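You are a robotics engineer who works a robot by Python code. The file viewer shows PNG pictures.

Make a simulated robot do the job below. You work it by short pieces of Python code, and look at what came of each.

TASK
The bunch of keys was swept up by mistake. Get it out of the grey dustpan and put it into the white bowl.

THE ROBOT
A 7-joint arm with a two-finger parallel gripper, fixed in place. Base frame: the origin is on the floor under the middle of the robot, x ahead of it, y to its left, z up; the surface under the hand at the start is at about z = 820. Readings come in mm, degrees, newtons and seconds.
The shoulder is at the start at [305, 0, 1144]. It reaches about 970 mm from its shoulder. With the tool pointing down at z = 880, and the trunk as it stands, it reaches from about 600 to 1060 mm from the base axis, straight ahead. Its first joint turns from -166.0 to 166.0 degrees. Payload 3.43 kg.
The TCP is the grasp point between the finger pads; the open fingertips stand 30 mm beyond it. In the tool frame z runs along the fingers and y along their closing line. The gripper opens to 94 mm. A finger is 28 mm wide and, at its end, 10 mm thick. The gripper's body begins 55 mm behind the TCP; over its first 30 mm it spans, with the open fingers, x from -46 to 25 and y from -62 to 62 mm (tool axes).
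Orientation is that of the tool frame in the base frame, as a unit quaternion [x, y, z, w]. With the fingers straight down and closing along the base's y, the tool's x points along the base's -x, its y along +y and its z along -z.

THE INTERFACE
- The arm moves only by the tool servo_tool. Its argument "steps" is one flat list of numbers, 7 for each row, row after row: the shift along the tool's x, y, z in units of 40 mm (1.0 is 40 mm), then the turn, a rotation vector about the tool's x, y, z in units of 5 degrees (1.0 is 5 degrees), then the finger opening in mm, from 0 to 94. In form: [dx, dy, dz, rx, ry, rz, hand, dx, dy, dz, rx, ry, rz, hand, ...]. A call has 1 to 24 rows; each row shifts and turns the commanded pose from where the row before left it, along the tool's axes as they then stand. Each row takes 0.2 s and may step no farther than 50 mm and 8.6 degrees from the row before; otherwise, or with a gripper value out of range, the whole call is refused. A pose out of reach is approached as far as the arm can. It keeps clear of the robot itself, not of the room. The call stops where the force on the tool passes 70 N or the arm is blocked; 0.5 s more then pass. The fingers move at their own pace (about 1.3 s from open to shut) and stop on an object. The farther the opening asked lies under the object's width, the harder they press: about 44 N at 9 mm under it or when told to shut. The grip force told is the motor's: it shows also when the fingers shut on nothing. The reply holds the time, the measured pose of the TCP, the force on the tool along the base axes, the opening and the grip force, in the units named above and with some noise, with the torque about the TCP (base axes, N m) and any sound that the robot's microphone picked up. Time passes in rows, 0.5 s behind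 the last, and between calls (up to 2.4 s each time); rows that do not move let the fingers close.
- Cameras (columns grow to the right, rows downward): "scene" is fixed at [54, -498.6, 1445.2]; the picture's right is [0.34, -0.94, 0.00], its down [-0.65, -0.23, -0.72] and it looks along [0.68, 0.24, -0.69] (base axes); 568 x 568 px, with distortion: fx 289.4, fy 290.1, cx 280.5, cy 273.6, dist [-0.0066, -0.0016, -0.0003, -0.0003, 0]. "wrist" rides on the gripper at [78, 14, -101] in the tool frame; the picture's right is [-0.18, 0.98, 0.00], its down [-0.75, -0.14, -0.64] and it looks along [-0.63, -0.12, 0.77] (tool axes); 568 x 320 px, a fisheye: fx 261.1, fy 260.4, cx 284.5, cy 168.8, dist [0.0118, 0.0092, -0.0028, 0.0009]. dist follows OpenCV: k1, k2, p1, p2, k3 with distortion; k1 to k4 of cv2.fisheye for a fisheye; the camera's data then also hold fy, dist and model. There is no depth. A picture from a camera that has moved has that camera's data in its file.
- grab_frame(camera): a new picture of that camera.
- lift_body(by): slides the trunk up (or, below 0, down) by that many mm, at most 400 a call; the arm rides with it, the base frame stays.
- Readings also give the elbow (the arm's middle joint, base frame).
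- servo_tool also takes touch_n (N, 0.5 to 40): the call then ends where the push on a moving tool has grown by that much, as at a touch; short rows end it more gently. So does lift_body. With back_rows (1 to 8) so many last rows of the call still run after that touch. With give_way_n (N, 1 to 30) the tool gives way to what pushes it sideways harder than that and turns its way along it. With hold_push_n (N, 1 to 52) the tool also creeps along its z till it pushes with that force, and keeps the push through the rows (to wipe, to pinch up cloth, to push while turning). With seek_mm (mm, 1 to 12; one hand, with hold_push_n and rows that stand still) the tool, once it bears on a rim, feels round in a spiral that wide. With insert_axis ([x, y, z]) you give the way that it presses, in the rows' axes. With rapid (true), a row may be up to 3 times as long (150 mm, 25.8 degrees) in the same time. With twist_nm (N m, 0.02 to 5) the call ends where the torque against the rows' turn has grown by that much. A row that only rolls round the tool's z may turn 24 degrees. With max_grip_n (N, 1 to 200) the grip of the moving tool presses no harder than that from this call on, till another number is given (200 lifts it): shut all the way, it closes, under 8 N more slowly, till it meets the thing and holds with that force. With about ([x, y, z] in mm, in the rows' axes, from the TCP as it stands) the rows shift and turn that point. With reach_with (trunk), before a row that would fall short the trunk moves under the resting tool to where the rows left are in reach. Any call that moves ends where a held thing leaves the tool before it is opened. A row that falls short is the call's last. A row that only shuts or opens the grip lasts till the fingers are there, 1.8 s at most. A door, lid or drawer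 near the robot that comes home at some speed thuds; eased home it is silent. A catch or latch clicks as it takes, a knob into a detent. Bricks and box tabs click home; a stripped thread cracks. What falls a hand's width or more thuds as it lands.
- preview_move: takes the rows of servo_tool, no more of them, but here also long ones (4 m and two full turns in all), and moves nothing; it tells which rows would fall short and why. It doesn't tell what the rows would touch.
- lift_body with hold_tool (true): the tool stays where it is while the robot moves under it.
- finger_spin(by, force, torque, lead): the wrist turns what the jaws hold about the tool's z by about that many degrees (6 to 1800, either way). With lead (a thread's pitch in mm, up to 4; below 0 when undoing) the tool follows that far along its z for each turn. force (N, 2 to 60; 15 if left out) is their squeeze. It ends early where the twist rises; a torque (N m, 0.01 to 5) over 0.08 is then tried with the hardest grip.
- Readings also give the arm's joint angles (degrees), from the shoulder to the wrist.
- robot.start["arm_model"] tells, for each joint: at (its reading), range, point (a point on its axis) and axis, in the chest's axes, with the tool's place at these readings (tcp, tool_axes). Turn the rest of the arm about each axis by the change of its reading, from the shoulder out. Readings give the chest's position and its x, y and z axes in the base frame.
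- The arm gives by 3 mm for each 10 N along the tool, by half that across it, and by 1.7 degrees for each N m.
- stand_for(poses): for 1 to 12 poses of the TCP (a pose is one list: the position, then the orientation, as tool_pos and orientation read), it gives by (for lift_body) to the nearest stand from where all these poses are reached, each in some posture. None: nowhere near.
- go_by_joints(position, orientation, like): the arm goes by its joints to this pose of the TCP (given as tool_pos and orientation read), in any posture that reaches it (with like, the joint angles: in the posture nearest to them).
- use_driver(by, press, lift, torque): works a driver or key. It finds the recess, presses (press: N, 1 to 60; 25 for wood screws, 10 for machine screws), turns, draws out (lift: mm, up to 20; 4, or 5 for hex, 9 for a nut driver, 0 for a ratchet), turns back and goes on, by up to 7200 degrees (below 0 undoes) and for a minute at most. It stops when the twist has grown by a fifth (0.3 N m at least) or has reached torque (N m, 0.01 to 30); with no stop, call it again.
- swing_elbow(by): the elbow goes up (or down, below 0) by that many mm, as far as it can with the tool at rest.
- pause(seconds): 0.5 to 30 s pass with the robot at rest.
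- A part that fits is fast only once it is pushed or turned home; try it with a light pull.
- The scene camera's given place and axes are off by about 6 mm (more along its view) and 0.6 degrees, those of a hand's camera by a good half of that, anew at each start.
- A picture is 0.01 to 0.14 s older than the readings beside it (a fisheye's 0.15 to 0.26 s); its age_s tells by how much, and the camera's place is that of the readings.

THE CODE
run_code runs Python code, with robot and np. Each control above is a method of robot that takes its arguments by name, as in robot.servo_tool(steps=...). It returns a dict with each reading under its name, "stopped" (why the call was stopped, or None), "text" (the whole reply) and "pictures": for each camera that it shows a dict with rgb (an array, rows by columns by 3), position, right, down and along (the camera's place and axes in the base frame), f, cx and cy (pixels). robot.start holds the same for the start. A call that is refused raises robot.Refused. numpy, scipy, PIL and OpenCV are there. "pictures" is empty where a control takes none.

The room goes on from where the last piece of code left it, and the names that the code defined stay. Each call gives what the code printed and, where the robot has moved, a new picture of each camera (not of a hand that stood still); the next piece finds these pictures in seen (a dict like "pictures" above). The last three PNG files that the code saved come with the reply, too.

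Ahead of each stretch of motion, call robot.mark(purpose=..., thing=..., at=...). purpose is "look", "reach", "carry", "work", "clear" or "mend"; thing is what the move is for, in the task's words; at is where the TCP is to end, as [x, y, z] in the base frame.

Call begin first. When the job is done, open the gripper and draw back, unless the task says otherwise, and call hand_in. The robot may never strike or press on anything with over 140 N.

Request:
begin()

```text
The code runs in /workdir/runs/start0.
time: 0.0
tool_pos: [491.2, -310.8, 1185.0]
orientation: [0.0, 1.0, 0.0, -0.001]
ft_force: [0.8, 0.0, 0.0]
torque: [0.02, -0.01, 0.01]
width: 94.1
grasp_force: 0.2
joint angles: [1.3, 104.3, 57.8, 122.1, -120.6, -107.9, -132.4]
elbow: [689.7, -40.8, 1263.1]
trunk travel left (down, up): [-259.0, 231.0]
chest position: [307.3, -0.1, 1142.1]
chest axes: [[1.0, 0.0, -0.0015], [0.0, 1.0, 0.0002], [0.0015, -0.0002, 1.0]]
at 0 s; pictures: scene, wrist
```

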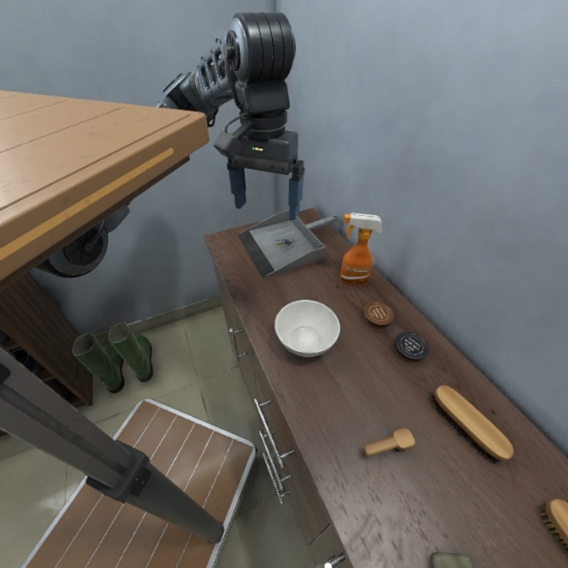

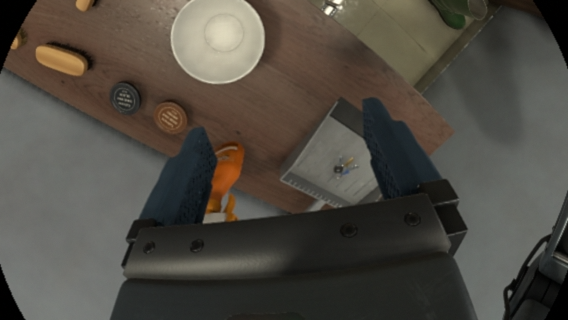

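```python
import cv2, numpy as np
from PIL import Image
from scipy.spatial.transform import Rotation as R
S=robot.start
print(S.keys())
for k,p in S['pictures'].items():
    print(k,{a:b for a,b in p.items() if a!='rgb'})
print(S['arm_model'])
def crop(p,x0,y0,x1,y1,s,name):
    im=Image.fromarray(np.asarray(p['rgb']).astype(np.uint8)).crop((x0,y0,x1,y1)).resize(((x1-x0)*s,(y1-y0)*s),Image.BICUBIC)
    im.save(name)
sc=S['pictures']['scene']; w0=S['pictures']['wrist']
crop(sc,220,190,400,370,5,'a.png')
crop(w0,260,80,420,230,6,'b.png')
```

```text
dict_keys(['stopped', 'text', 'time', 'tool_pos', 'orientation', 'ft_force', 'torque', 'width', 'grasp_force', 'joint angles', 'elbow', 'trunk travel left (down, up)', 'chest position', 'chest axes', 'pictures', 'arm_model'])
scene {'position': array([  54. , -498.6, 1445.2]), 'right': array([ 0.3356, -0.942 ,  0.    ]), 'down': array([-0.6516, -0.2321, -0.7222]), 'along': array([ 0.6803,  0.2424, -0.6917]), 'f': 289.4, 'cx': 280.5, 'cy': 273.6, 'fy': 290.1, 'dist': array([-0.0066, -0.0016, -0.0003, -0.0003,  0.    ]), 'model': 'radial', 'age_s': 0.077}
wrist {'position': array([ 412.6, -296.7, 1285.1]), 'right': array([ 1.834e-01,  9.831e-01, -3.000e-04]), 'down': array([ 0.7538, -0.1403,  0.642 ]), 'along': array([ 0.631 , -0.118 , -0.7667]), 'f': 261.1, 'cx': 284.5, 'cy': 168.8, 'fy': 260.4, 'dist': array([ 0.0118,  0.0092, -0.0028,  0.0009]), 'model': 'fisheye', 'age_s': 0.178}
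{'at': [1.25, 104.32, 57.76, 122.13, -120.58, -107.86, -132.42], 'range': [[-164.0, 164.0], [-84.0, 124.0], [-147.0, 147.0], [2.0, 147.0], [-164.0, 164.0], [-115.0, 115.0], [-172.0, 172.0]], 'point': [[-1.9, 0.3, 101.3], [-1.7, 0.3, 1.3], [115.3, -2.3, 31.4], [382.5, -41.1, 121.7], [337.8, -139.6, 175.5], [181.7, -310.2, 249.7], [181.8, -310.2, 179.7]], 'axis': [[0.0015, -0.0002, -1.0], [-0.0218, -0.9998, 0.0002], [0.9684, -0.0211, 0.2487], [0.1987, -0.5381, -0.8191], [-0.643, -0.7023, 0.3054], [-0.7379, 0.675, -0.0013], [0.0018, 0.0001, -1.0]], 'slides': [False, False, False, False, False, False, False], 'tcp': [182.0, -310.2, 44.7], 'tool_axes': [[-1.0, 0.0006, -0.0018], [0.0006, 1.0, 0.0001], [0.0018, 0.0001, -1.0]]}
at 0 s; pictures: a.png, b.png
```

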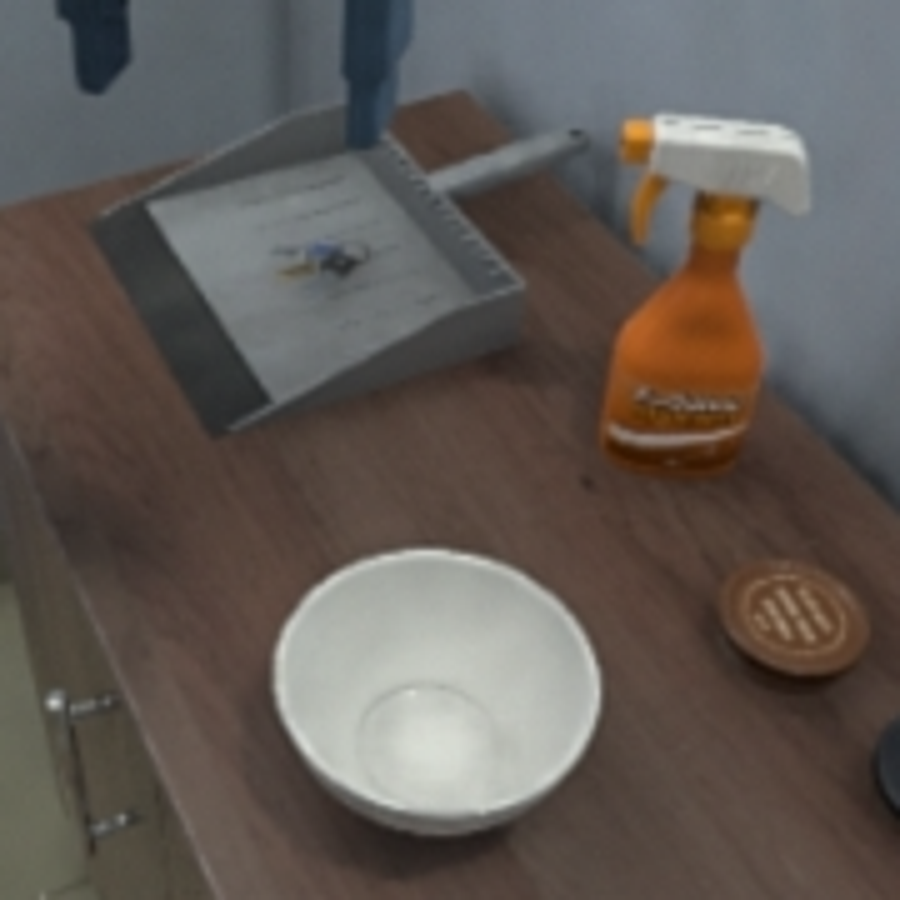

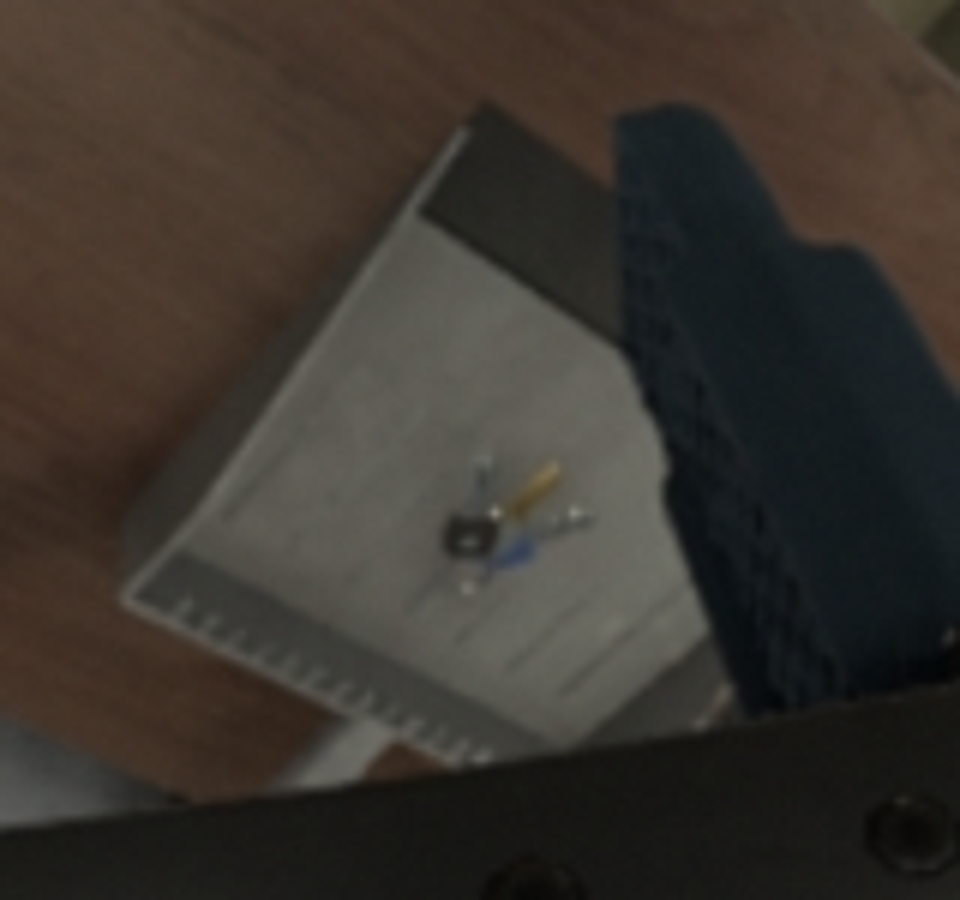

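```python
def ray(p,u,v):
    K=np.array([[p['f'],0,p['cx']],[0,p['fy'],p['cy']],[0,0,1.]])
    pt=np.array([[[u,v]]],float)
    if p['model']=='fisheye': n=cv2.fisheye.undistortPoints(pt,K,np.array(p['dist'],float))[0,0]
    else: n=cv2.undistortPoints(pt,K,np.array(p['dist'],float))[0,0]
    d=n[0]*np.array(p['right'])+n[1]*np.array(p['down'])+np.array(p['along'])
    return np.array(p['position'],float),d/np.linalg.norm(d)
def onz(p,u,v,z):
    o,d=ray(p,u,v); return o+d*(z-o[2])/d[2]
def tri(*obs):
    A=np.zeros((3,3));b=np.zeros(3);rs=[]
    for p,u,v in obs:
        o,d=ray(p,u,v);M=np.eye(3)-np.outer(d,d);A+=M;b+=M@o;rs.append((o,M))
    X=np.linalg.solve(A,b)
    return X.round(1),[round(float(np.linalg.norm(M@(X-o))),1) for o,M in rs]
def proj(p,X):
    X=np.atleast_2d(np.array(X,float))-np.array(p['position'])
    c=np.stack([X@p['right'],X@p['down'],X@p['along']],1)
    K=np.array([[p['f'],0,p['cx']],[0,p['fy'],p['cy']],[0,0,1.]])
    if p['model']=='fisheye': return cv2.fisheye.projectPoints(c[None],np.zeros(3),np.zeros(3),K,np.array(p['dist'],float))[0][0]
    return cv2.projectPoints(c,np.zeros(3),np.zeros(3),K,np.array(p['dist'],float))[0][:,0]
A=lambda x,y:(sc,220+x/5-.5,190+y/5-.5)
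B=lambda x,y:(w0,260+x/6-.5,80+y/6-.5)
print('black',tri(A(340,264),B(470,538)))
print('blue',tri(A(320,249),B(515,555)))
print('gold tip',tri(A(278,274),B(555,467)))
print('lip corner',tri(A(215,436),B(485,100)))
print('floor corner',tri(A(275,402),B(420,213)))
print('back top corner',tri(A(523,287),B(127,600)))
print('brown tin',tri(A(795,612),(w0,171,117)))
print('black tin',tri((sc,411.5,344),(w0,124.5,98)))
print('bowl bottom',tri(A(428,745),(w0,224,33)))
for z in (880,890,900,910):
    pts=np.array([onz(*A(x,y),z) for x,y in[(275,680),(430,550),(600,690),(450,820)]]); 
    pw=np.array([onz(w0,u,v,z) for u,v in [(171,38),(218,83),(265,38)]])
    print(z,pts.round(),pw.round())
for n,a in dict(lipfar=A(93,225),floorfar=A(148,205),backfar=A(355,152),topfar=A(380,125),handle=A(580,138)).items():
    print(n,onz(*a,822).round(),onz(*a,870).round())
print('spray base',onz(*A(680,450),820))
```

```text
black (array([ 823.1, -247.3,  819.8]), [3.7, 3.7])
blue (array([ 833.3, -229.4,  821.6]), [3.1, 3.1])
gold tip (array([ 783.2, -215.3,  832.3]), [4.0, 4.0])
lip corner (array([ 634.7, -230. ,  820.9]), [2.7, 2.7])
floor corner (array([ 671.7, -255.6,  824.5]), [2.9, 2.9])
back top corner (array([ 806.3, -380.7,  847. ]), [3.2, 3.2])
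brown tin (array([ 611.9, -581.9,  820.7]), [3.3, 3.3])
black tin (array([ 537.9, -671.4,  820.3]), [1.7, 1.7])
bowl bottom (array([ 472. , -417. ,  811.9]), [0.4, 0.4])
880 [[ 437. -347.  880.]
 [ 541. -394.  880.]
 [ 483. -494.  880.]
 [ 393. -445.  880.]] [[ 446. -486.  880.]
 [ 543. -433.  880.]
 [ 486. -341.  880.]]
890 [[ 431. -350.  890.]
 [ 532. -396.  890.]
 [ 476. -494.  890.]
 [ 387. -446.  890.]] [[ 446. -482.  890.]
 [ 540. -430.  890.]
 [ 484. -340.  890.]]
900 [[ 424. -352.  900.]
 [ 523. -397.  900.]
 [ 468. -494.  900.]
 [ 381. -447.  900.]] [[ 445. -477.  900.]
 [ 536. -427.  900.]
 [ 482. -338.  900.]]
910 [[ 417. -355.  910.]
 [ 515. -399.  910.]
 [ 461. -494.  910.]
 [ 375. -448.  910.]] [[ 444. -472.  910.]
 [ 533. -423.  910.]
 [ 481. -337.  910.]]
lipfar [808. -67. 822.] [ 750. -100.  870.]
floorfar [844. -94. 822.] [ 783. -125.  870.]
backfar [ 961. -216.  822.] [ 892. -238.  870.]
topfar [1004. -223.  822.] [ 931. -244.  870.]
handle [1039. -376.  822.] [ 963. -385.  870.]
spray base [ 721.3707331  -504.46324072  820.        ]
at 0 s; pictures: none, as the robot has not moved
```

```python
for n,a in dict(ring=B(470,590),black=B(470,538),blue=B(515,555),gold=B(555,467),t1=B(485,455),t3=B(595,517)).items(): print(n,onz(*a,825).round())
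for n,a in dict(ring=A(368,250),black=A(340,264),blue=A(320,249),gold=A(278,274)).items(): print(n,onz(*a,825).round())
def Rdown(yaw): return R.from_euler('z',yaw,degrees=True)*R.from_quat([0,1,0,0])
def rows_path(st,poses):
    p=np.array(st['tool_pos'],float); r=R.from_quat(st['orientation']); out=[]
    for P,Q,h in poses:
        d=r.inv().apply(np.array(P)-p)/40; w=(r.inv()*Q).as_rotvec(degrees=True)/5
        out+=list(d)+list(w)+[h]; p=np.array(P,float); r=Q
    return [float(x) for x in out]
def ease(n):
    t=np.arange(1,n+1)/n; return t*t*(3-2*t)
def line(st,P,Q,n,h0,h1):
    p=np.array(st['tool_pos'],float); r=R.from_quat(st['orientation']); w=(r.inv()*Q).as_rotvec()
    return [(p+(np.array(P)-p)*s, r*R.from_rotvec(w*s), h0+(h1-h0)*s) for s in ease(n)]
def show(r): print(r['text'])
steps=rows_path(S,line(S,[815,-240,925],Rdown(-30),14,94,70))
print(robot.preview_move(steps=steps)['text'])
print(robot.stand_for(poses=[[820,-240,853,*Rdown(-30).as_quat()],[465,-418,880,*Rdown(-30).as_quat()],[465,-418,990,*Rdown(-30).as_quat()]])['text'])
```

```text
ring [ 843. -247.  825.]
black [ 815. -245.  825.]
blue [ 827. -228.  825.]
gold [ 786. -211.  825.]
t1 [ 775. -238.  825.]
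t3 [ 814. -195.  825.]
ring [ 843. -265.  825.]
black [ 821. -251.  825.]
blue [ 832. -233.  825.]
gold [ 796. -215.  825.]
every row is in reach
by: 0.0
at 0 s; pictures: scene, wrist
```

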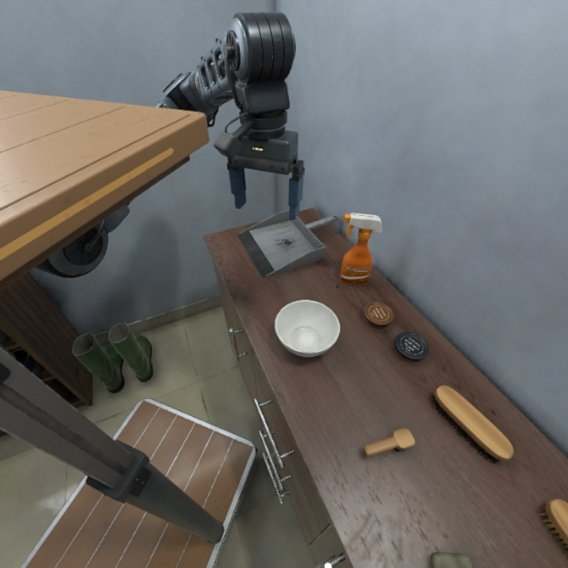

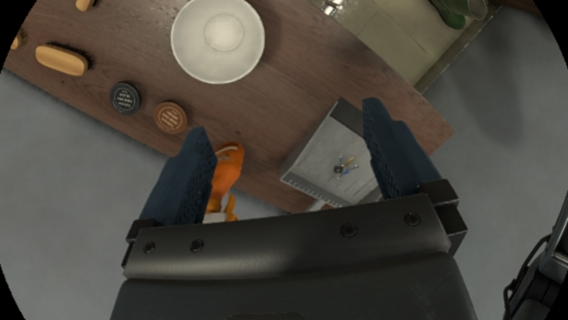

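```python
robot.mark(purpose="reach",thing="bunch of keys",at=[820,-238,910])
r=robot.servo_tool(steps=rows_path(S,line(S,[820,-238,910],Rdown(-35),15,94,74)))
show(r)
w1=robot.grab_frame(camera='wrist')['pictures']['wrist']; s1=robot.grab_frame(camera='scene')['pictures']['scene']
crop(w1,200,40,400,220,5,'a.png'); crop(s1,230,180,350,290,8,'b.png')
```

```text
time: 4.1
tool_pos: [817.7, -238.7, 912.7]
orientation: [0.299, 0.954, 0.001, 0.001]
ft_force: [-0.7, -0.5, 0.5]
torque: [0.01, 0.0, 0.0]
width: 75.1
grasp_force: 0.2
joint angles: [-19.8, 86.4, 89.8, 96.6, -86.3, -90.6, -42.0]
elbow: [698.9, 99.9, 1117.3]
joints allow a turn about the tool's z of: [210.0, -130.0]
trunk travel left (down, up): [-259.0, 231.0]
chest position: [306.9, -1.0, 1141.7]
chest axes: [[1.0, 0.0, -0.0017], [0.0, 1.0, -0.0001], [0.0017, 0.0001, 1.0]]
at 4 s; pictures: scene, wrist, a.png, b.png
```

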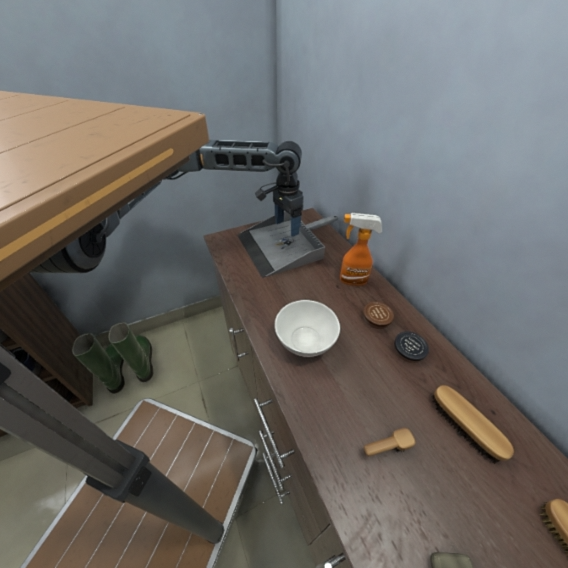

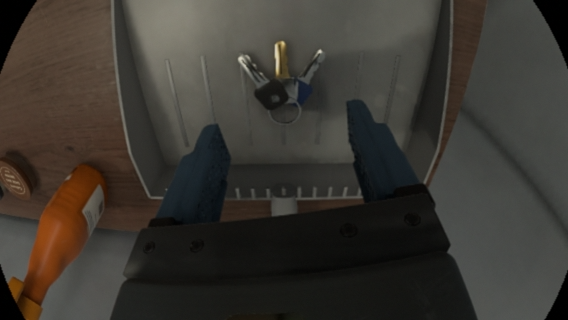

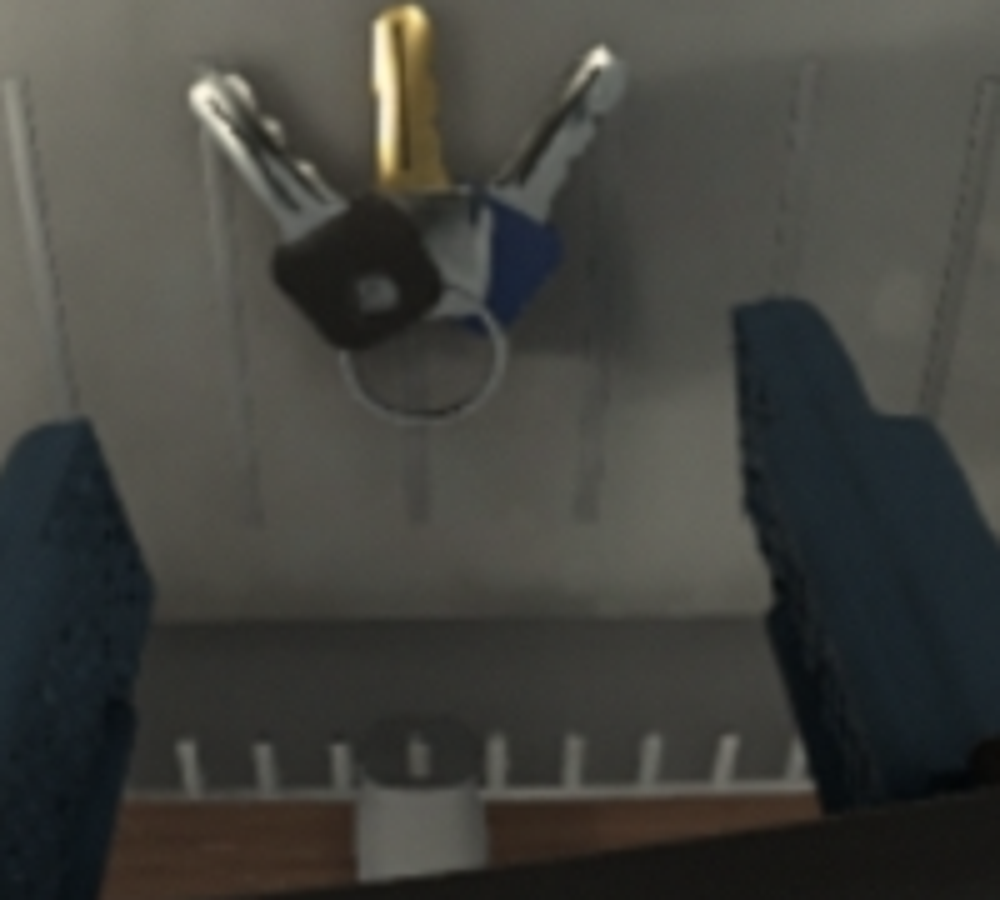

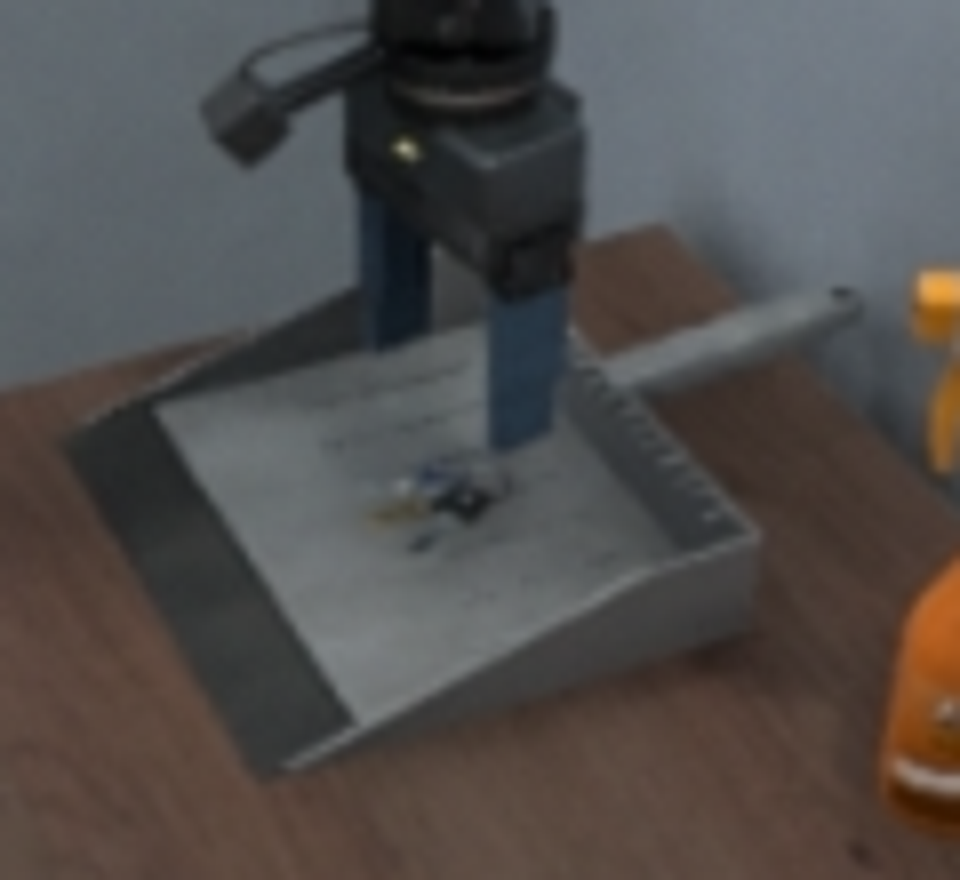

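```python
C=lambda x,y:(w1,200+x/5-.5,40+y/5-.5)
print(w1['position'],w1['age_s'])
print('black hole',tri(B(470,540),C(375,291)),tri(A(340,262),C(375,291)))
print('gold tip',tri(B(556,465),C(402,8)))
print('t3',tri(B(595,517),C(607,48)))
print('blue',tri(B(517,554),C(520,262)))
print('back top corner',tri(B(127,600),(w1,150,197)),tri(A(523,287),(w1,150,197)))
print('back floor corner',tri(B(183,547),(w1,165,165)))
def ortho(p,c,z,half,s,name,grid=10):
    n=int(2*half*s); 
    jj,ii=np.meshgrid(np.arange(n),np.arange(n))
    X=np.stack([c[0]-half+jj/s,c[1]+half-ii/s,np.full((n,n),z)],-1).reshape(-1,3)
    uv=proj(p,X).reshape(n,n,2).astype(np.float32)
    im=cv2.remap(np.asarray(p['rgb']).astype(np.uint8),uv[...,0],uv[...,1],cv2.INTER_CUBIC)
    im=np.clip(255*(im/255.)**.7,0,255).astype(np.uint8)
    ov=im.copy()
    for g in np.arange(-half,half+1,grid):
        k=int((g+half)*s); cv2.line(ov,(k,0),(k,n),(255,0,0),1); cv2.line(ov,(0,k),(n,k),(255,0,0),1)
    im=cv2.addWeighted(im,.75,ov,.25,0)
    for g in np.arange(-half,half+1,grid):
        k=int((g+half)*s)
        cv2.putText(im,str(int(c[0]+g)),(k+2,12),0,.4,(255,255,0)); cv2.putText(im,str(int(c[1]-g)),(2,k-2),0,.4,(255,255,0))
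    if name: Image.fromarray(im).save(name)
    return im
ims=[robot.grab_frame(camera='wrist') for _ in range(4)]
w1=dict(ims[-1]['pictures']['wrist']); w1['rgb']=np.mean([i['pictures']['wrist']['rgb'] for i in ims],0)
print(ims[-1]['text'], w1['position'])
ortho(w1,(820,-240),827,60,8,'a.png');
ortho(w1,(820,-240),823,180,2.5,'b.png',20);
crop(dict(rgb=255*(w1['rgb']/255)**.65),230,35,340,130,9,'c.png')
```

```text
[ 762.4 -182.4 1013.1] 0.189
black hole (array([ 815.5, -246.5,  827.1]), [1.3, 1.3]) (array([ 818.2, -249.9,  826.6]), [2.5, 2.5])
gold tip (array([ 787.9, -211.7,  822.8]), [1.8, 1.8])
t3 (array([ 812.8, -195.9,  826.1]), [0.3, 0.3])
blue (array([ 828.7, -228. ,  824.4]), [1.4, 1.4])
back top corner (array([ 785.7, -375.2,  867.4]), [1.0, 1.0]) (array([ 788.4, -384.7,  862.8]), [1.6, 1.6])
back floor corner (array([ 782.7, -353.7,  845. ]), [0.4, 0.4])
taken [ 762.4 -182.4 1013.1]
at 4 s; pictures: a.png, b.png, c.png
```

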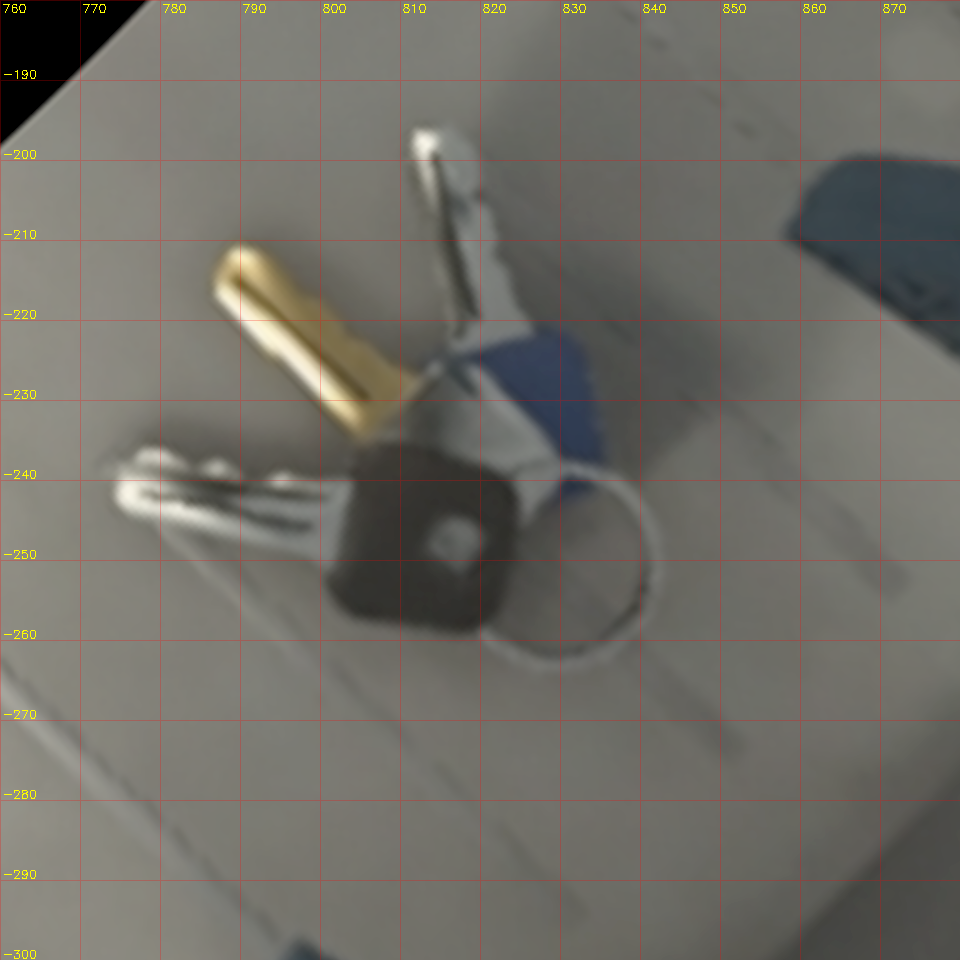

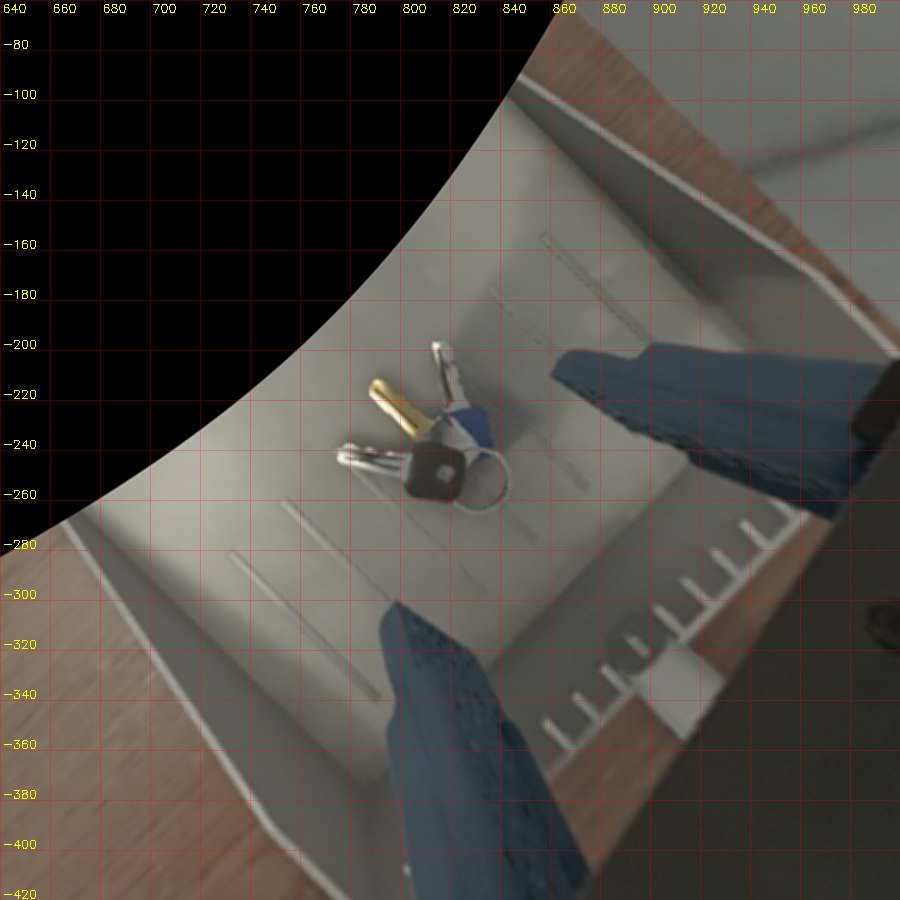

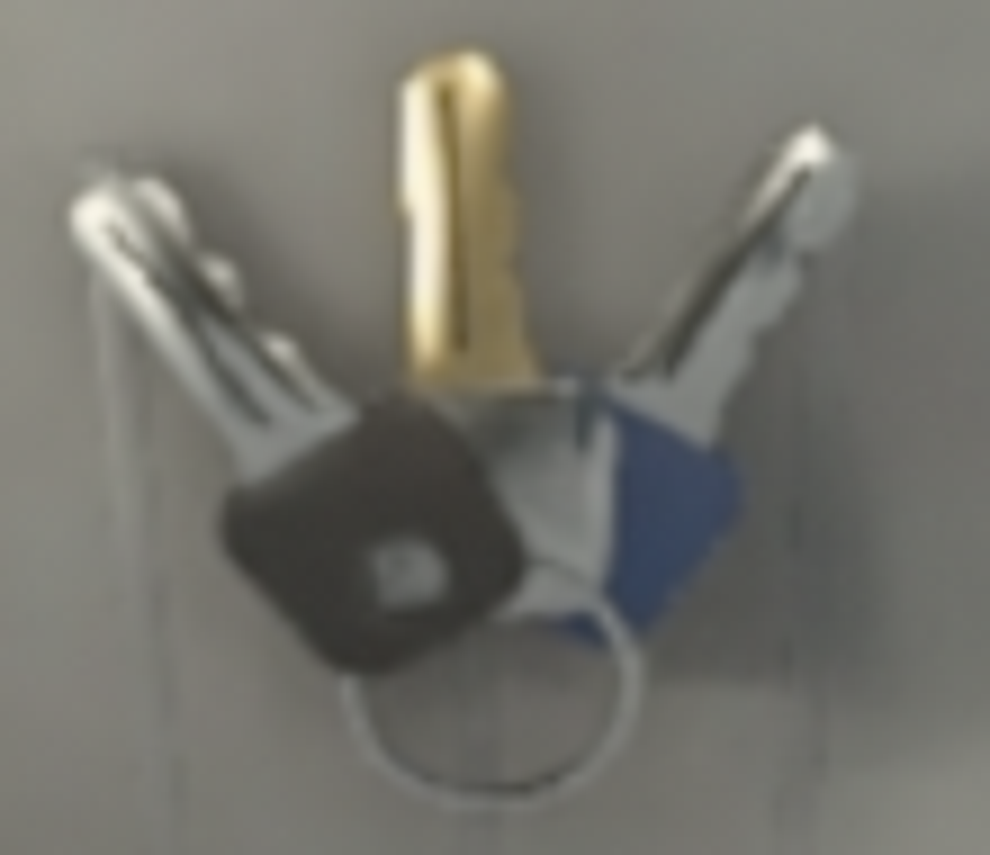

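```python
robot.mark(purpose="reach",thing="bunch of keys",at=[821,-242,853])
r2=robot.servo_tool(steps=rows_path(r,line(r,[820.5,-242,866],Rdown(-42),6,74,62)))
show(r2)
def avg(cam,n=4):
    ims=[robot.grab_frame(camera=cam)['pictures'][cam] for _ in range(n)]
    w=dict(ims[-1]); w['rgb']=np.mean([i['rgb'] for i in ims],0); return w
w2=avg('wrist'); print(w2['position'])
ortho(w2,(820,-240),827,60,8,'a.png');
crop(dict(rgb=255*(w2['rgb']/255)**.65),190,40,390,200,5,'c.png')
def toolpt(st,p): return np.array(st['tool_pos'])+R.from_quat(st['orientation']).apply(p)
h=r2['width']/2
for p in [(14,h,30),(-14,h,30),(14,-h,30),(-14,-h,30)]:
    print(p,toolpt(r2,p).round(1),((proj(w2,toolpt(r2,p))+.5-[190,40])*5).round())
```

```text
time: 5.7
tool_pos: [820.5, -240.2, 865.8]
orientation: [0.358, 0.934, 0.0, -0.002]
ft_force: [0.8, 0.0, -0.9]
torque: [0.02, 0.01, -0.01]
width: 61.9
grasp_force: 0.1
joint angles: [-19.2, 83.2, 93.3, 94.6, -83.2, -87.5, -33.9]
elbow: [695.1, 94.9, 1091.8]
joints allow a turn about the tool's z of: [200.0, -140.0]
trunk travel left (down, up): [-259.0, 231.0]
chest position: [308.0, 0.3, 1143.6]
chest axes: [[1.0, 0.0, -0.0017], [0.0, 1.0, -0.0001], [0.0017, 0.0001, 1.0]]
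[ 772.  -178.8  967.6]
(14, 30.95, 30) [ 830.7 -207.8  835.8] [[741. 295.]]
(-14, 30.95, 30) [ 851.5 -226.5  835.7] [[757. 501.]]
(14, -30.95, 30) [ 789.3 -253.8  835.9] [[201. 384.]]
(-14, -30.95, 30) [ 810.1 -272.5  835.8] [[267. 575.]]
at 6 s; pictures: scene, wrist, a.png, c.png
```

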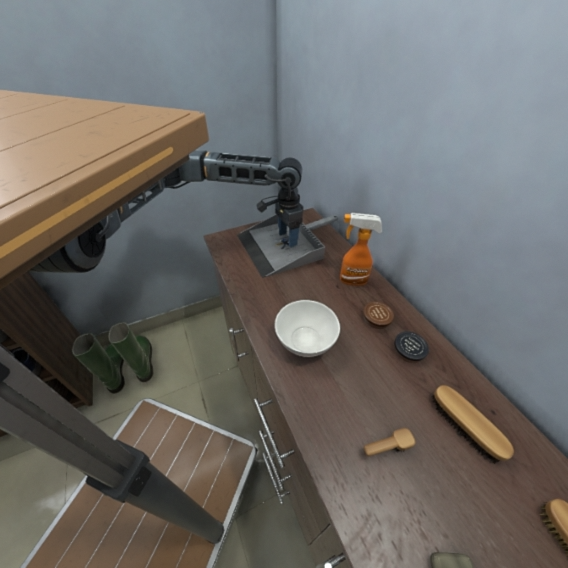

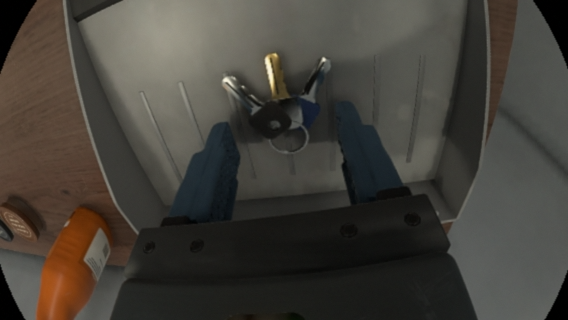

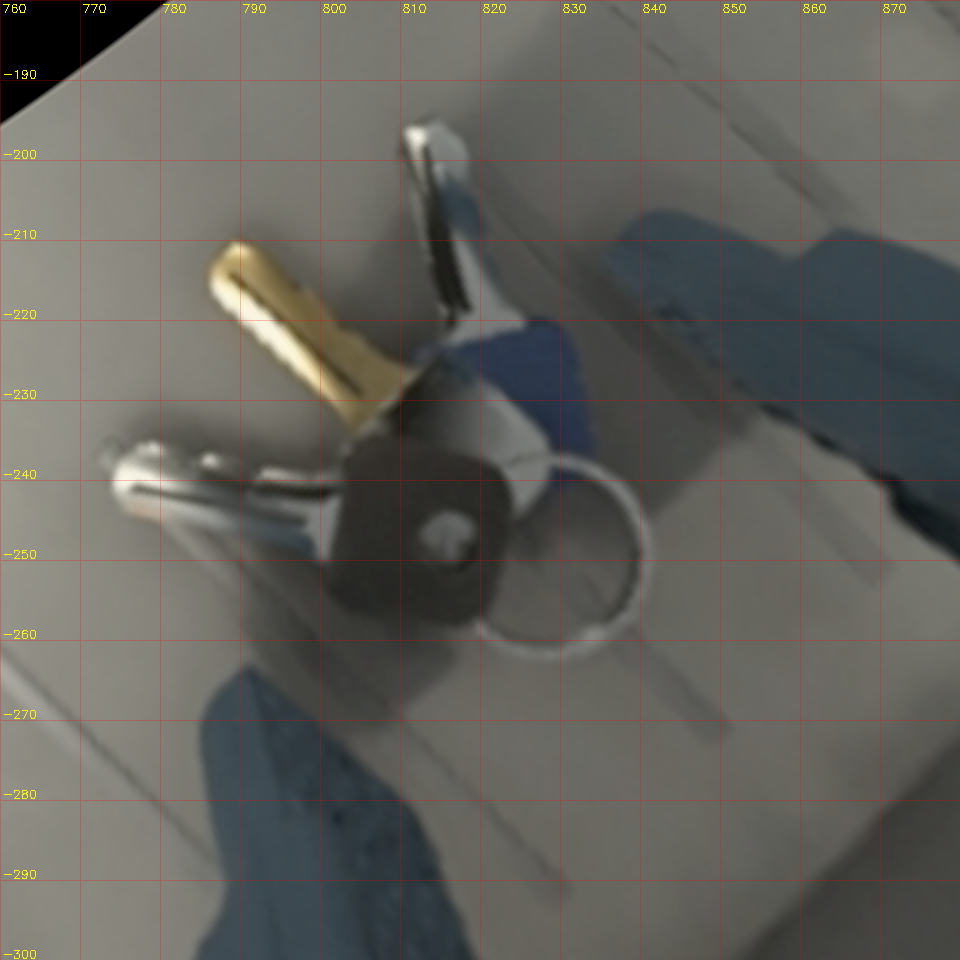

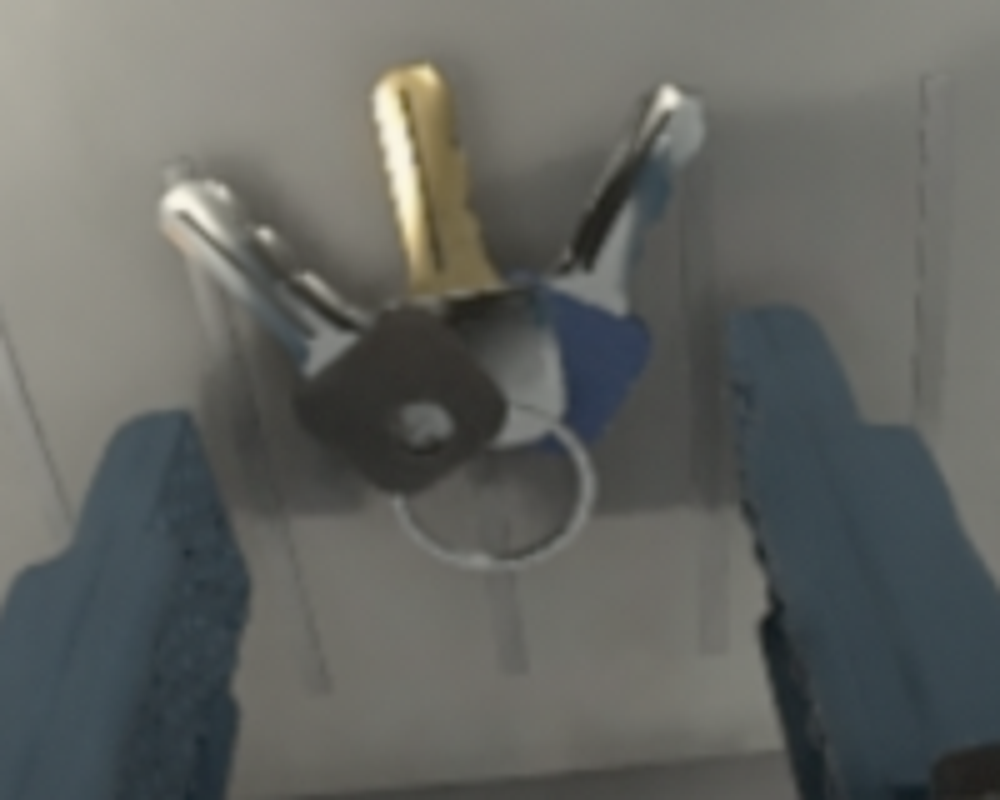

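```python
dz=[3,3,2.5,1.5]+[1]*10
steps=[]
for i,d in enumerate(dz): steps+=[(0.7/40 if i<3 else 0),(0.2/40 if i<3 else 0),d/40,0,0,0,62]
r3=robot.servo_tool(steps=steps,touch_n=3)
show(r3)
w3=avg('wrist')
crop(dict(rgb=255*(w3['rgb']/255)**.65),190,40,390,200,5,'c.png')
```

```text
time: 7.9
tool_pos: [820.1, -239.6, 854.3]
orientation: [0.358, 0.934, 0.0, -0.002]
ft_force: [0.0, 0.6, -1.0]
torque: [0.01, 0.0, -0.05]
width: 61.9
grasp_force: 0.1
joint angles: [-19.4, 82.2, 93.9, 94.7, -82.1, -86.9, -33.9]
elbow: [695.1, 96.4, 1085.3]
joints allow a turn about the tool's z of: [200.0, -150.0]
trunk travel left (down, up): [-259.0, 231.0]
chest position: [308.0, 0.3, 1143.6]
chest axes: [[1.0, 0.0, -0.0017], [0.0, 1.0, -0.0001], [0.0017, 0.0001, 1.0]]
stopped in row 8: the force on the tool changed by as much as was asked; the commanded pose now lies on the row's line, as far along as the tool got
at 8 s; pictures: scene, wrist, c.png
```

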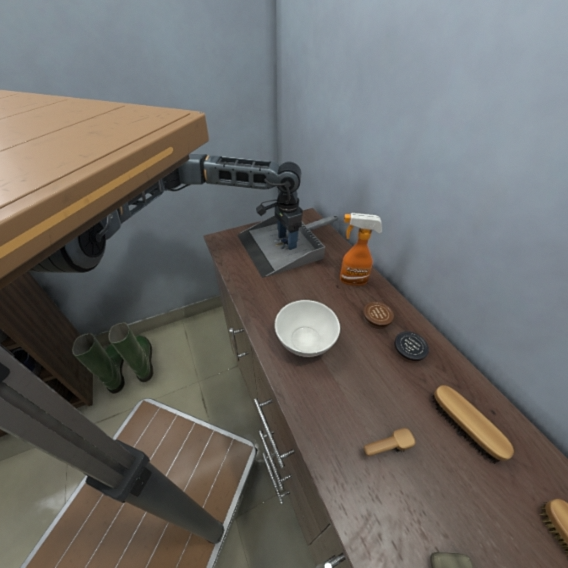

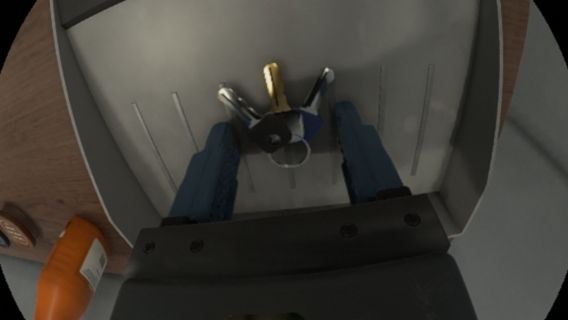

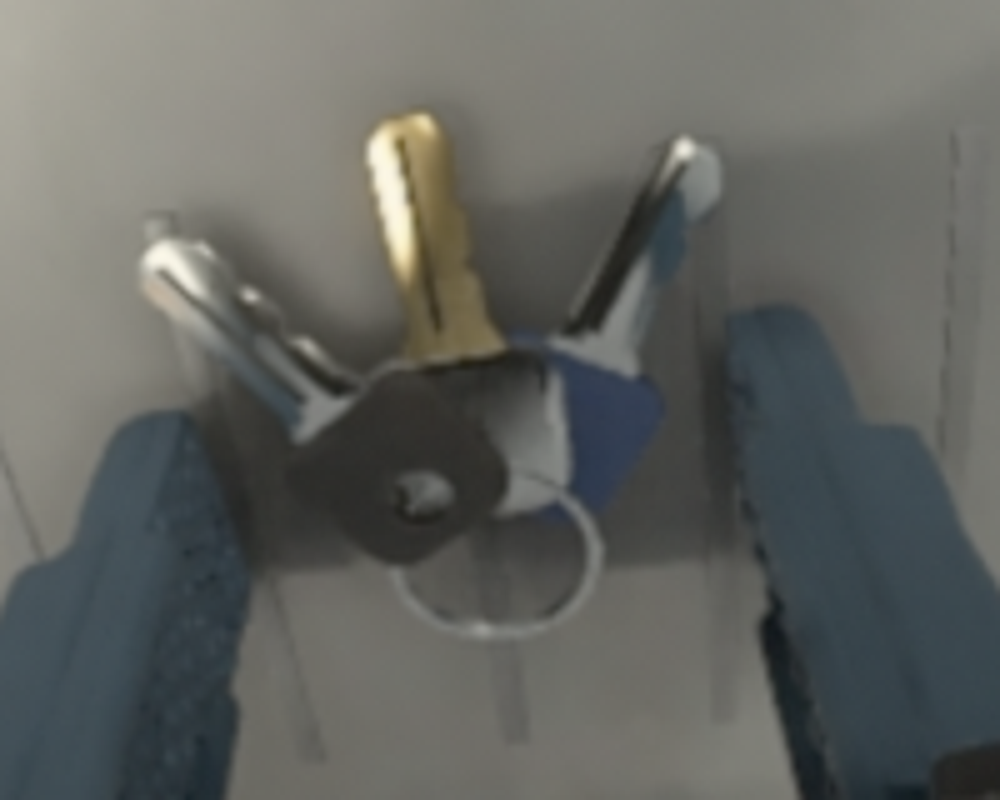

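```python
r4=robot.servo_tool(steps=[0,0,0,0,0,0,0]*3,max_grip_n=25)
show(r4)
w4=avg('wrist')
crop(dict(rgb=255*(w4['rgb']/255)**.65),190,40,390,200,5,'c.png')
```

```text
time: 9.4
tool_pos: [820.2, -239.6, 854.6]
orientation: [0.361, 0.933, -0.001, 0.001]
ft_force: [0.3, 0.3, 2.6]
mean force: [0.08, 0.19, 1.3]
torque: [0.05, -0.05, 0.0]
width: 49.2
grasp_force: 22.1
joint angles: [-19.5, 82.1, 93.9, 94.9, -81.7, -86.8, -33.6]
elbow: [693.5, 97.9, 1086.9]
joints allow a turn about the tool's z of: [200.0, -150.0]
trunk travel left (down, up): [-259.0, 231.0]
chest position: [308.0, 0.4, 1143.6]
chest axes: [[1.0, 0.0, -0.0016], [0.0, 1.0, -0.0001], [0.0016, 0.0001, 1.0]]
at 9 s; pictures: scene, wrist, c.png
```

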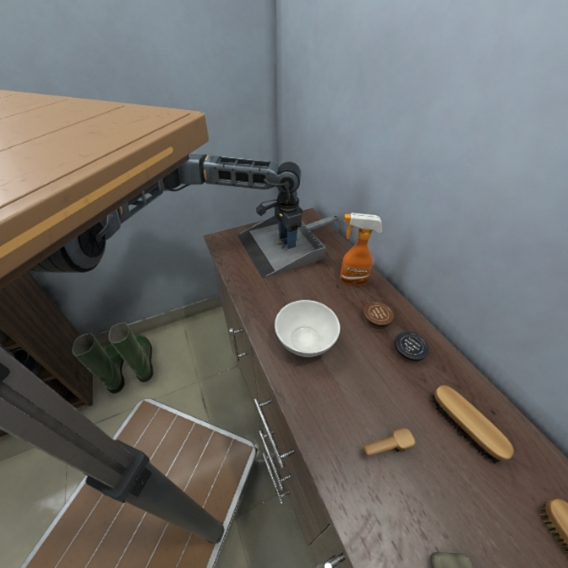

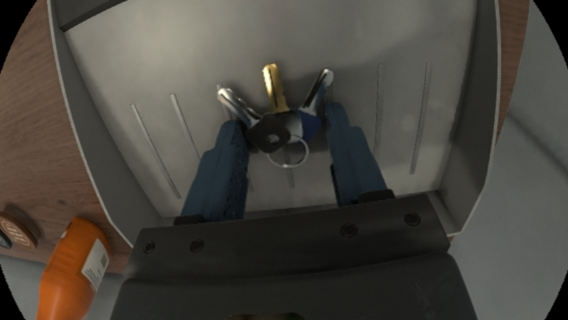

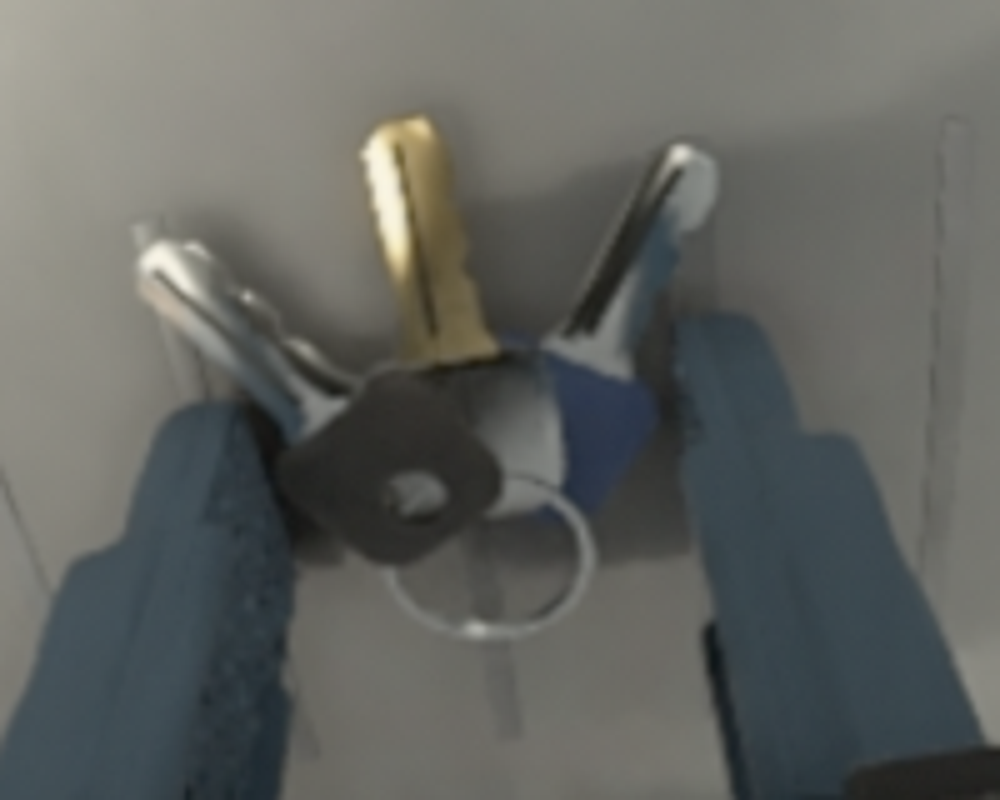

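```python
from scipy.optimize import least_squares
def bowl_contour(p,seed,thr):
    g=np.asarray(p['rgb']).astype(np.float32)[...,1]
    G=cv2.resize(g,None,fx=4,fy=4,interpolation=cv2.INTER_CUBIC)
    m=(G>thr).astype(np.uint8); n,l=cv2.connectedComponents(m); m=(l==l[seed[1]*4,seed[0]*4]).astype(np.uint8)
    c=max(cv2.findContours(m,cv2.RETR_EXTERNAL,cv2.CHAIN_APPROX_NONE)[0],key=len)[:,0]
    return (c[::8]+.5)/4-.5
cs=bowl_contour(sc,(307,330),135); cw=bowl_contour(w0,(220,40),105)
cs=cs[cs[:,1]<343]; cw=cw[cw[:,1]>3]
def res(x):
    o=[]
    for p,c in((sc,cs),(w0,cw)):
        P=np.array([onz(p,u,v,x[2]) for u,v in c]); o+=list(np.hypot(P[:,0]-x[0],P[:,1]-x[1])-x[3])
    return np.array(o)
f=least_squares(res,[465,-418,885,77],loss='soft_l1'); print(f.x,np.std(f.fun))
for p,c in((sc,cs),(w0,cw)):
    for z in (875,885,895):
        P=np.array([onz(p,u,v,z) for u,v in c]); g=least_squares(lambda x:np.hypot(P[:,0]-x[0],P[:,1]-x[1])-x[2],[465,-418,77]); print(z,g.x.round(1),np.std(g.fun).round(2))
print(onz(*A(428,745),826),onz(w0,224,33,826))
Q=Rdown(-42)
print(robot.preview_move(steps=rows_path(r4,[([820,-240,900],Q,0),([780,-260,960],Q,0),([640,-330,975],Q,0),([500,-400,965],Q,0),([470,-420,930],Q,0),([470,-420,858],Q,0)]))['text'])
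```

```text
[ 468.65172661 -417.48352321  877.88556183   77.50950699] 7.357277982857032
875 [ 470.8 -417.3   78. ] 0.39
885 [ 463.5 -418.7   76.6] 0.38
895 [ 456.2 -420.2   75.2] 0.37
875 [ 461.7 -419.4   82.3] 7.46
885 [ 460.5 -416.4   80.3] 7.27
895 [ 459.3 -413.4   78.3] 7.09
[ 462.49498787 -418.56219822  826.        ] [ 470.48806678 -413.75253469  826.        ]
every row is in reach
at 9 s; pictures: scene, wrist
```

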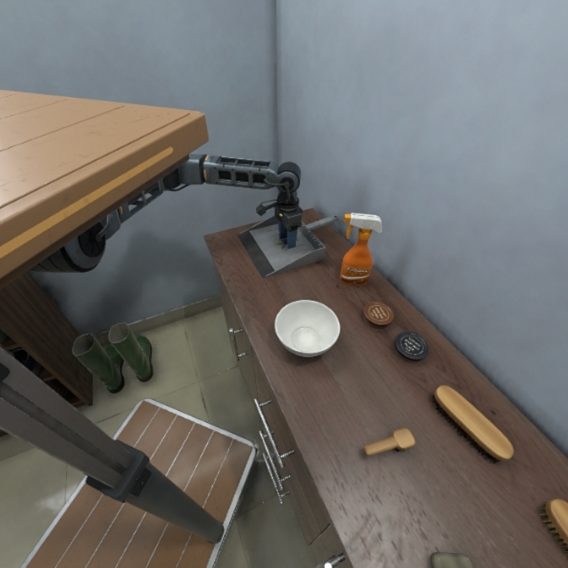

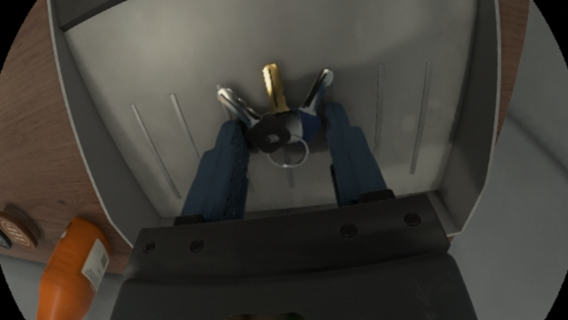

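```python
robot.mark(purpose="carry",thing="bunch of keys",at=[471,-420,858])
r5=robot.servo_tool(steps=rows_path(r4,line(r4,[820,-240,895],Q,5,0,0)))
show(r5)
w5=avg('wrist')
crop(dict(rgb=255*(w5['rgb']/255)**.65),190,40,390,200,5,'c.png')
crop(avg('scene'),230,180,350,290,8,'b.png')
```

```text
time: 10.3
tool_pos: [820.3, -239.9, 878.4]
orientation: [0.358, 0.934, -0.002, -0.001]
ft_force: [-0.1, 0.2, 0.1]
torque: [0.0, -0.05, 0.02]
width: 29.3
grasp_force: 0.0
joint angles: [-19.7, 83.4, 91.9, 95.5, -83.3, -88.6, -34.1]
elbow: [694.2, 99.7, 1095.9]
joints allow a turn about the tool's z of: [200.0, -140.0]
trunk travel left (down, up): [-259.0, 231.0]
chest position: [308.0, 0.3, 1143.6]
chest axes: [[1.0, 0.0, -0.0017], [0.0, 1.0, -0.0001], [0.0017, 0.0001, 1.0]]
stopped in row 3: the held thing left the tool; the commanded pose is now the measured one
at 11 s; pictures: scene, wrist, c.png, b.png
```

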